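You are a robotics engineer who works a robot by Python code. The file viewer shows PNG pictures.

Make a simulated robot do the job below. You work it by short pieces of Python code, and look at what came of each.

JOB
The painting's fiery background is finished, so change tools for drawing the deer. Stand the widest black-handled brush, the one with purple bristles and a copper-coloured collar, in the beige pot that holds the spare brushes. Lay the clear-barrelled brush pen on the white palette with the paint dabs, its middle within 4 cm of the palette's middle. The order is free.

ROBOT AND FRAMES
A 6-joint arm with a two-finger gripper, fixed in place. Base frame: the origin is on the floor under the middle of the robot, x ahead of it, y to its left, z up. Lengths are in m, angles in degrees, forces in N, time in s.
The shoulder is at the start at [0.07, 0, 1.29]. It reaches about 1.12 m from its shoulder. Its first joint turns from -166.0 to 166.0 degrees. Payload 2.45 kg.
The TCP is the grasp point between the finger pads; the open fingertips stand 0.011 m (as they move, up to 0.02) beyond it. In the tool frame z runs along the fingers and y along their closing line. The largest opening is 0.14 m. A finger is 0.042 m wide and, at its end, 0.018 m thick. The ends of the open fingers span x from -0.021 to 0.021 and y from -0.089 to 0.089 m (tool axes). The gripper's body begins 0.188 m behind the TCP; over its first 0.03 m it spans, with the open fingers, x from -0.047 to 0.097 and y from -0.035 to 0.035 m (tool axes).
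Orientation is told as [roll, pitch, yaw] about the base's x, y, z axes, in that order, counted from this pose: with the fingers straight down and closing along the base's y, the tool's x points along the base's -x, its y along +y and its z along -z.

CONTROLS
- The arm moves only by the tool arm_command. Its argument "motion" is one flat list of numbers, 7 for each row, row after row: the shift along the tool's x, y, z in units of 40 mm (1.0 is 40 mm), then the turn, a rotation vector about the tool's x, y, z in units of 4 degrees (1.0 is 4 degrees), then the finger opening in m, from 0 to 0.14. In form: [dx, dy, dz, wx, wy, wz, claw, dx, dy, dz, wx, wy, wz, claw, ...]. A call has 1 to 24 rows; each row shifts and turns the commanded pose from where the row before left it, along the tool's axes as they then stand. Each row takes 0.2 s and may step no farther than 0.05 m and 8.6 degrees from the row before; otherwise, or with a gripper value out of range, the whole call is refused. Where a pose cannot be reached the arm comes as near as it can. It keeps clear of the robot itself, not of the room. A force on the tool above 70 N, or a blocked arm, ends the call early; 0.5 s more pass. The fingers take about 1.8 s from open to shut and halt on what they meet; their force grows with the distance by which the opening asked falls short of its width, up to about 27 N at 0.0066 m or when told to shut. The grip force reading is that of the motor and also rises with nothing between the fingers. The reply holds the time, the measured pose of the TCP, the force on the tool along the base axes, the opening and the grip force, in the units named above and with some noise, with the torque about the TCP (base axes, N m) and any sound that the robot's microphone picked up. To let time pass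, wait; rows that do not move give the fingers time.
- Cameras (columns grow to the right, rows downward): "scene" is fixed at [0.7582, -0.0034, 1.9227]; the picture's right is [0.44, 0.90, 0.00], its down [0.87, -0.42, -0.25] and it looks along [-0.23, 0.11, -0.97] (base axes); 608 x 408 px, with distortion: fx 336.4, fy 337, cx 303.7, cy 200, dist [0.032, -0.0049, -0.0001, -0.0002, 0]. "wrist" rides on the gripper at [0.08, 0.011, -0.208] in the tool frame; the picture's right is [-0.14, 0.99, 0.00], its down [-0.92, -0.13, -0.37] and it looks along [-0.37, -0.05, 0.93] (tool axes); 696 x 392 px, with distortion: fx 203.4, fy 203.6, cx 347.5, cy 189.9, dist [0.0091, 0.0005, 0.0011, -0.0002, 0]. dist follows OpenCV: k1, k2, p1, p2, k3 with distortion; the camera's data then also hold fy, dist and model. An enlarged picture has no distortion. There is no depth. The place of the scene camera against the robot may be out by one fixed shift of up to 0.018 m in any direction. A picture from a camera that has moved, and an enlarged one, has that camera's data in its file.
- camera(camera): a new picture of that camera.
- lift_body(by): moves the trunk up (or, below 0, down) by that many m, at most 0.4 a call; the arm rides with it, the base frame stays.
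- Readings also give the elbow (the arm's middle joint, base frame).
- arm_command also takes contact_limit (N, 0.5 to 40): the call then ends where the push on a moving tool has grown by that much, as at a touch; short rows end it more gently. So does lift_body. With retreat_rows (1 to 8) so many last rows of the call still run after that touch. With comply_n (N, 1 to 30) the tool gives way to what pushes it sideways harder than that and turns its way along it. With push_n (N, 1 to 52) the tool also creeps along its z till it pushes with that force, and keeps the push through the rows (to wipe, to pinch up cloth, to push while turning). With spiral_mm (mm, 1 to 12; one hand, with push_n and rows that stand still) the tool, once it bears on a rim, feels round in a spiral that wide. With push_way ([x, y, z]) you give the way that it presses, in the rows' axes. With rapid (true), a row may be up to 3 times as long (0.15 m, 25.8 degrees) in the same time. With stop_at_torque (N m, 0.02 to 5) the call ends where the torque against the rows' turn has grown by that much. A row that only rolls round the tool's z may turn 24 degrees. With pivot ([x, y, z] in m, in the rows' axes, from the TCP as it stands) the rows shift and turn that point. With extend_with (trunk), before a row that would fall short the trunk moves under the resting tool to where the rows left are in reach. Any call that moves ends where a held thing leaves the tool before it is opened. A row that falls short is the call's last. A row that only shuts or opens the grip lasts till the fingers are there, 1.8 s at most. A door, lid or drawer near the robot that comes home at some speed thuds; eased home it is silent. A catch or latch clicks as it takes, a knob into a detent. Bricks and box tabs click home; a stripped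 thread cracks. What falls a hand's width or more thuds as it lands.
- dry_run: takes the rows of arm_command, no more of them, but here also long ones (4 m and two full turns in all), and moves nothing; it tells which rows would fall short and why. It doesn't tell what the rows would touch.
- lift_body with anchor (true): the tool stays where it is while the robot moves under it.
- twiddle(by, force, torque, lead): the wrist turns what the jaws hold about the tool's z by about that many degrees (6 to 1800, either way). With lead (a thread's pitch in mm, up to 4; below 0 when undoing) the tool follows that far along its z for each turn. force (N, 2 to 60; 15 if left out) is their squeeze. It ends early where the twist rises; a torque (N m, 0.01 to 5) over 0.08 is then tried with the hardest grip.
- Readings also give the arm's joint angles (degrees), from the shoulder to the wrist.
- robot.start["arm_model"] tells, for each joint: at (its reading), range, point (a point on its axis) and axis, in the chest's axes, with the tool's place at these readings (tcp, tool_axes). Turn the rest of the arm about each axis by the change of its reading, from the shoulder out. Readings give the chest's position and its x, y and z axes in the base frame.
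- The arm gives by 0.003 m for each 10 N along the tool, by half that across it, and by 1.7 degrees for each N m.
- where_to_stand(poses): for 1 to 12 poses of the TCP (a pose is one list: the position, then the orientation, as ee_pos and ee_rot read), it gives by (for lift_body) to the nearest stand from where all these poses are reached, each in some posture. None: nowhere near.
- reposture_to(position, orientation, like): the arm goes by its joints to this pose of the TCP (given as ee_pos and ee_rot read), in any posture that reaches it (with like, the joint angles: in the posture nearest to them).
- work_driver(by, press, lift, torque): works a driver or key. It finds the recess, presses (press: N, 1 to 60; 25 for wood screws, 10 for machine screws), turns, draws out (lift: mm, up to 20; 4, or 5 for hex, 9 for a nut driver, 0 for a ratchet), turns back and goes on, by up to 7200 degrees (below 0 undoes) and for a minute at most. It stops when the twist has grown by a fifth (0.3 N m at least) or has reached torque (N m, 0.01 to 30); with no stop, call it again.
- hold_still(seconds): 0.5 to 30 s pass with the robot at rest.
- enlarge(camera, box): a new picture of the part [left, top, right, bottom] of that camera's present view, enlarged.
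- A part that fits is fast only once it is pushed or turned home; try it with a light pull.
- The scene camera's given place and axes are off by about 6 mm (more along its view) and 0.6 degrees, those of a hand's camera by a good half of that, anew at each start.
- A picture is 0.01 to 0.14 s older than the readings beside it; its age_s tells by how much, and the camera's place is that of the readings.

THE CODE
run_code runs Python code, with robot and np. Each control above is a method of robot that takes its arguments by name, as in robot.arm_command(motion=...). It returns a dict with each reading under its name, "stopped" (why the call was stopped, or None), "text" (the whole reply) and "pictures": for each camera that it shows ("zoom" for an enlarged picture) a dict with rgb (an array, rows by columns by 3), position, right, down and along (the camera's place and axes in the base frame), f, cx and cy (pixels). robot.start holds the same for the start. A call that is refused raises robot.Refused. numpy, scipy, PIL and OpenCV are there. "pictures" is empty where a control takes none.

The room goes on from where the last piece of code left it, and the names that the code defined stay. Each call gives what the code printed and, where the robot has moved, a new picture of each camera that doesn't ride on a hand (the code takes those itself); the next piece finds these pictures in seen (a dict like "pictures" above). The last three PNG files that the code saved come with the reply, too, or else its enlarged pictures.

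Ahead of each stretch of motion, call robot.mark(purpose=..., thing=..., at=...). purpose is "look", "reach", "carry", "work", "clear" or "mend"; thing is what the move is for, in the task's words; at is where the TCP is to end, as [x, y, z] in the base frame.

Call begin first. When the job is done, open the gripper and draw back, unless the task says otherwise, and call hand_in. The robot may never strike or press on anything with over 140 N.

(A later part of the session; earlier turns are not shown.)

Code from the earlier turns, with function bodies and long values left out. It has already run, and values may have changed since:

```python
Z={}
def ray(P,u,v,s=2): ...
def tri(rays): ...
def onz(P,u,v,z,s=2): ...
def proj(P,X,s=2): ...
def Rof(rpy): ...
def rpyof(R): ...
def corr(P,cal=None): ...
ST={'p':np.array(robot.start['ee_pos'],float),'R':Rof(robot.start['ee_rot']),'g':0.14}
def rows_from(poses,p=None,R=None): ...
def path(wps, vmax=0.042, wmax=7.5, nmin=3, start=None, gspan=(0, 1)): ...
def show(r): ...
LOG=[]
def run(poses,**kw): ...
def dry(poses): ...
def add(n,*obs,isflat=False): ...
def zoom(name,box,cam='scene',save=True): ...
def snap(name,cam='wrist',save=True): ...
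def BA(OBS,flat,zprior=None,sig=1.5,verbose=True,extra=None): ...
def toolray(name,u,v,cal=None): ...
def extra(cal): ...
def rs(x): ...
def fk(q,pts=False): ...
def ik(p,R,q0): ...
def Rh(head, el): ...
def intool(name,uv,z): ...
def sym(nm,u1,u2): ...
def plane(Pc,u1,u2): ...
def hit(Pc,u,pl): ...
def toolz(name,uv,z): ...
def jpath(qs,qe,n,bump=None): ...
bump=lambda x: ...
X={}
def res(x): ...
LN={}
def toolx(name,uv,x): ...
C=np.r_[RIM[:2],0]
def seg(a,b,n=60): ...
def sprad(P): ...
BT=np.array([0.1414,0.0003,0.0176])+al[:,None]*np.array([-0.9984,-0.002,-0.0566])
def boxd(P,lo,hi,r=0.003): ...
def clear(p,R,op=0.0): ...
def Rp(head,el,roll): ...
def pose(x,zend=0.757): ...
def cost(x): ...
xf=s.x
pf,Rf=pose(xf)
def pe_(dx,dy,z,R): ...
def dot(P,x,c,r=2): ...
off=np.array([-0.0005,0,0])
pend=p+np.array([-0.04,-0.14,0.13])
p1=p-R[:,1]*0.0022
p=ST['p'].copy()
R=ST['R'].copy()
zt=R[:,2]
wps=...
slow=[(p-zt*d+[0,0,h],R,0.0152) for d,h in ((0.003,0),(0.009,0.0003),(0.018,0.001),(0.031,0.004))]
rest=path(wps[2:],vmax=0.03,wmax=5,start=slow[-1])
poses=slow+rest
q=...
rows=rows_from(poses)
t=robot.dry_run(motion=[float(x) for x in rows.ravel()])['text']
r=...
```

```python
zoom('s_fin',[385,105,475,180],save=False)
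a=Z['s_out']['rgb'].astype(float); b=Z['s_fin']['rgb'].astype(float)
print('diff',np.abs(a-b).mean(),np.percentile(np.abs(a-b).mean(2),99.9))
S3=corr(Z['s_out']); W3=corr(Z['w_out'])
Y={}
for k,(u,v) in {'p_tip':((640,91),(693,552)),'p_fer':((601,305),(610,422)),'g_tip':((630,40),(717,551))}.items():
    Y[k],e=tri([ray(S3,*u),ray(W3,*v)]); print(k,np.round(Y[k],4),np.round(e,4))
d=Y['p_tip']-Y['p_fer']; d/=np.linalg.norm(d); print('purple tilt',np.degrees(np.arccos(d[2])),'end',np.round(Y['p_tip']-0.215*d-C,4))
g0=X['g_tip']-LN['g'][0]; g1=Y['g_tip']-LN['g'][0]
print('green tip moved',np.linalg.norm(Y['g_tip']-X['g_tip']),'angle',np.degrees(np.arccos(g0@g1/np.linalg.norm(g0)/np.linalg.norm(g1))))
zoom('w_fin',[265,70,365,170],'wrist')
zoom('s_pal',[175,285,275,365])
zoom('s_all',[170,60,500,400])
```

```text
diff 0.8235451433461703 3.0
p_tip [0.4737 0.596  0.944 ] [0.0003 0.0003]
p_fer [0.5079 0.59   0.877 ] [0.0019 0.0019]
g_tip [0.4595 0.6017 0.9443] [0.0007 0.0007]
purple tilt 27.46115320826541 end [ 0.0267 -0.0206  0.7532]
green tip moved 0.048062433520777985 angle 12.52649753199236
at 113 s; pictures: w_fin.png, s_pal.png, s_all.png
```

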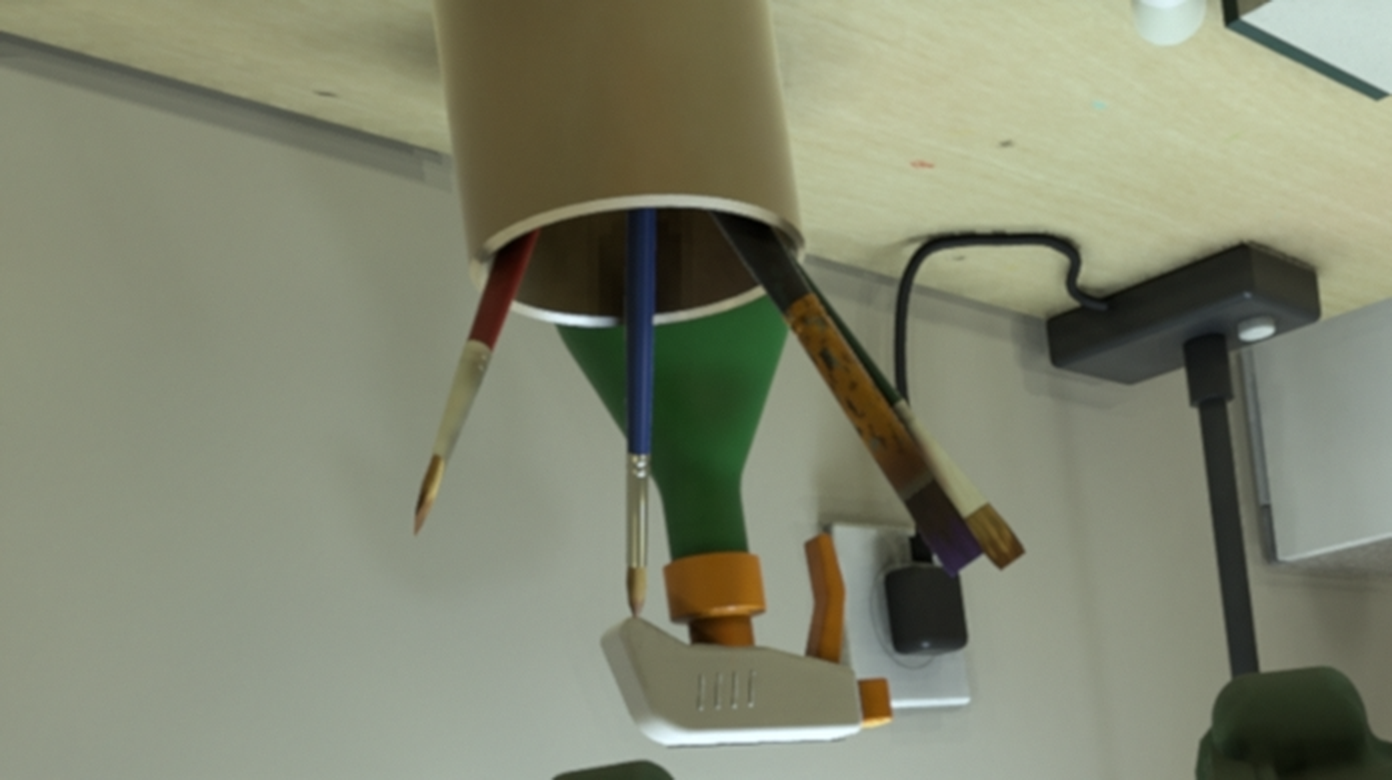

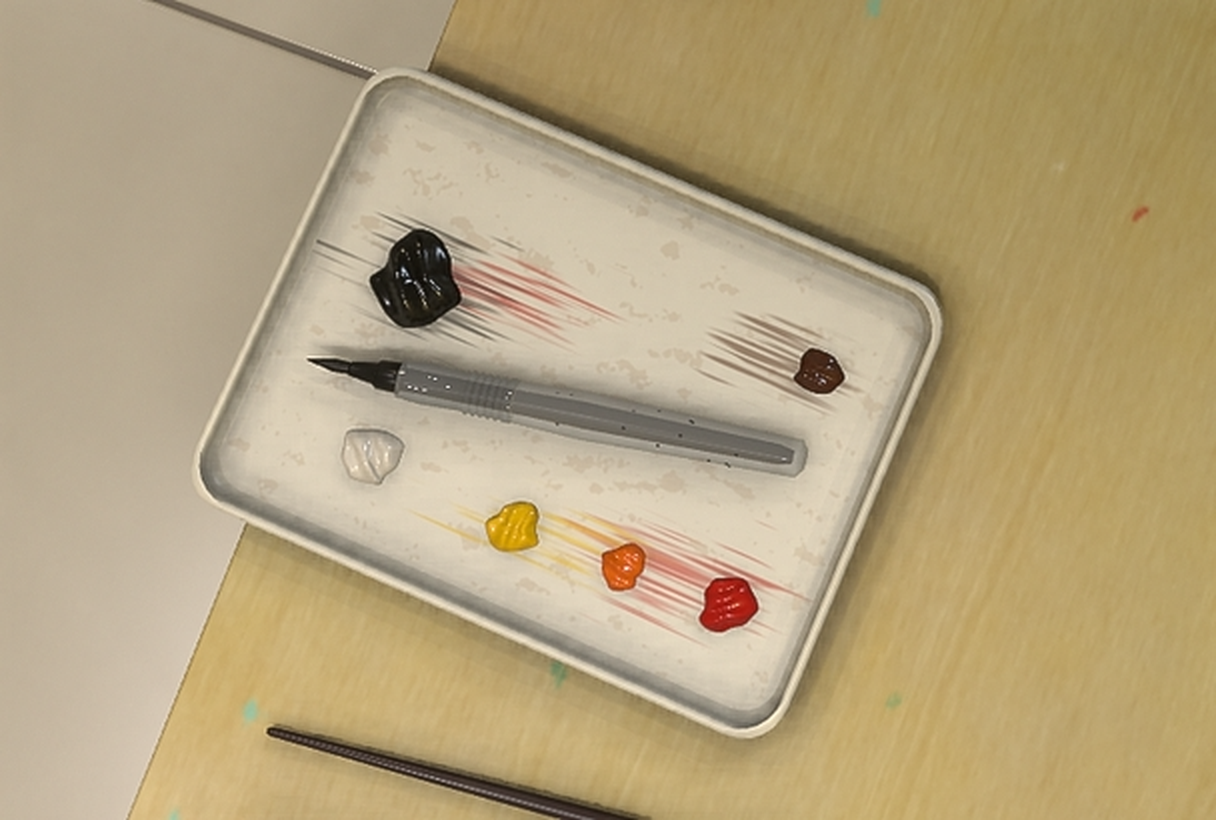

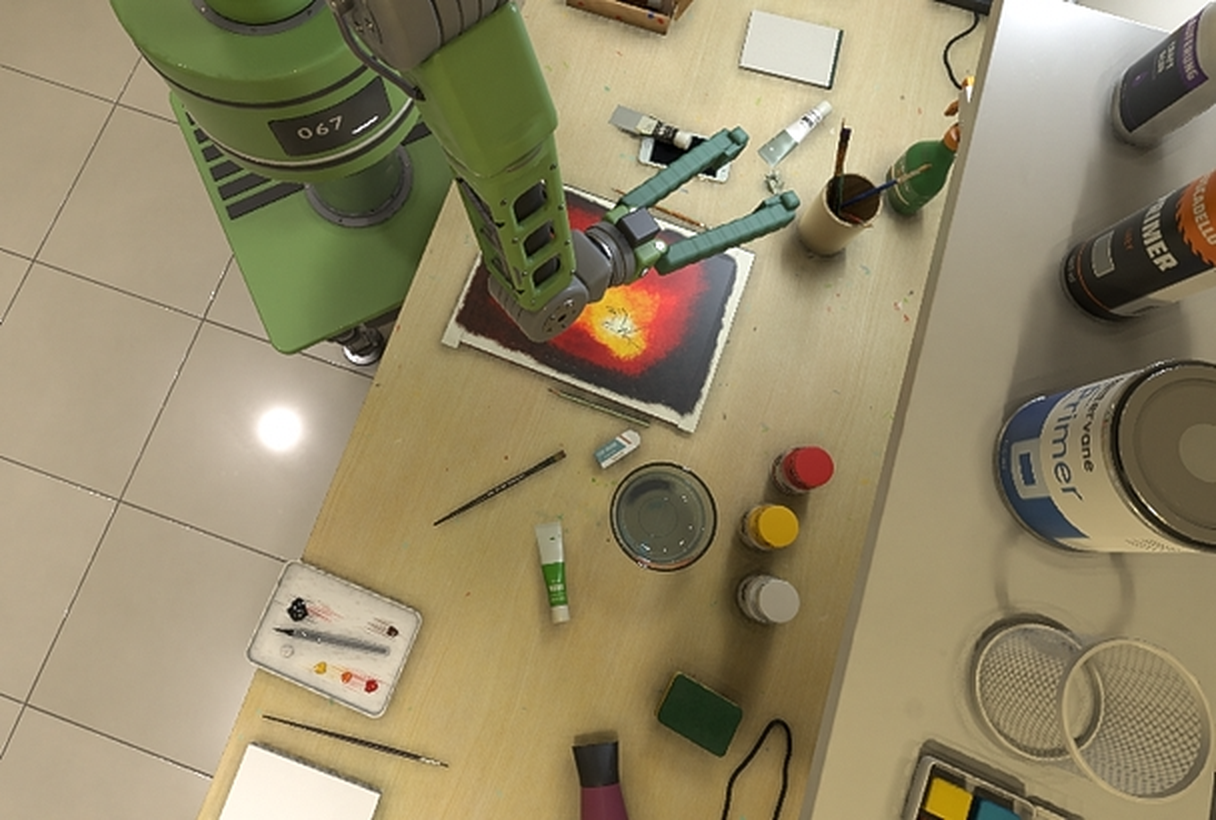

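```python
robot.hold_still(seconds=1.5)
zoom('s_fin2',[385,105,475,180])
a=Z['s_out']['rgb'].astype(float); b=Z['s_fin2']['rgb'].astype(float)
print('diff',np.abs(a-b).mean(),np.percentile(np.abs(a-b).mean(2),99.9))
P=corr(Z['s_pal'])
pen=(onz(P,308,360,0.758)+onz(P,806,459,0.758))/2
pal=np.mean([onz(P,*u,0.761) for u in ((385,68),(940,300),(765,735),(196,485))],0)
print(pen,pal,np.linalg.norm((pen-pal)[:2]))
```

```text
diff 1.0528308194266154 35.0
[ 0.758  -0.2924  0.758 ] [ 0.7556 -0.2858  0.761 ] 0.007008697517419851
at 114 s; pictures: scene, s_fin2.png
```

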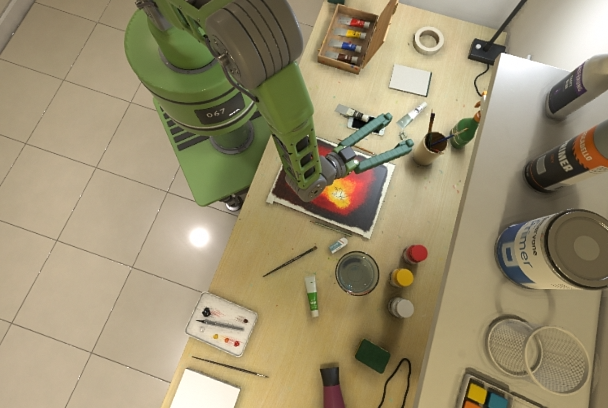

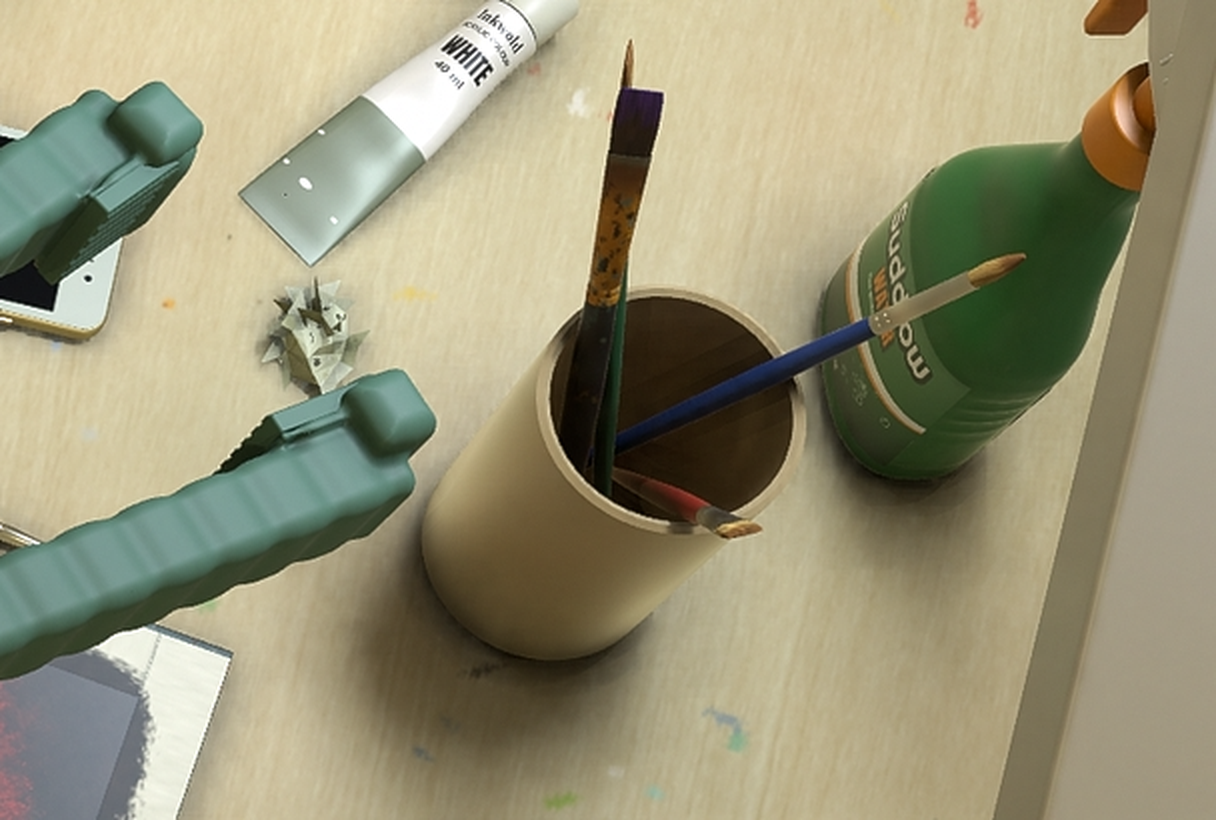

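Request:
hand_in()

```text
Handed in.
```

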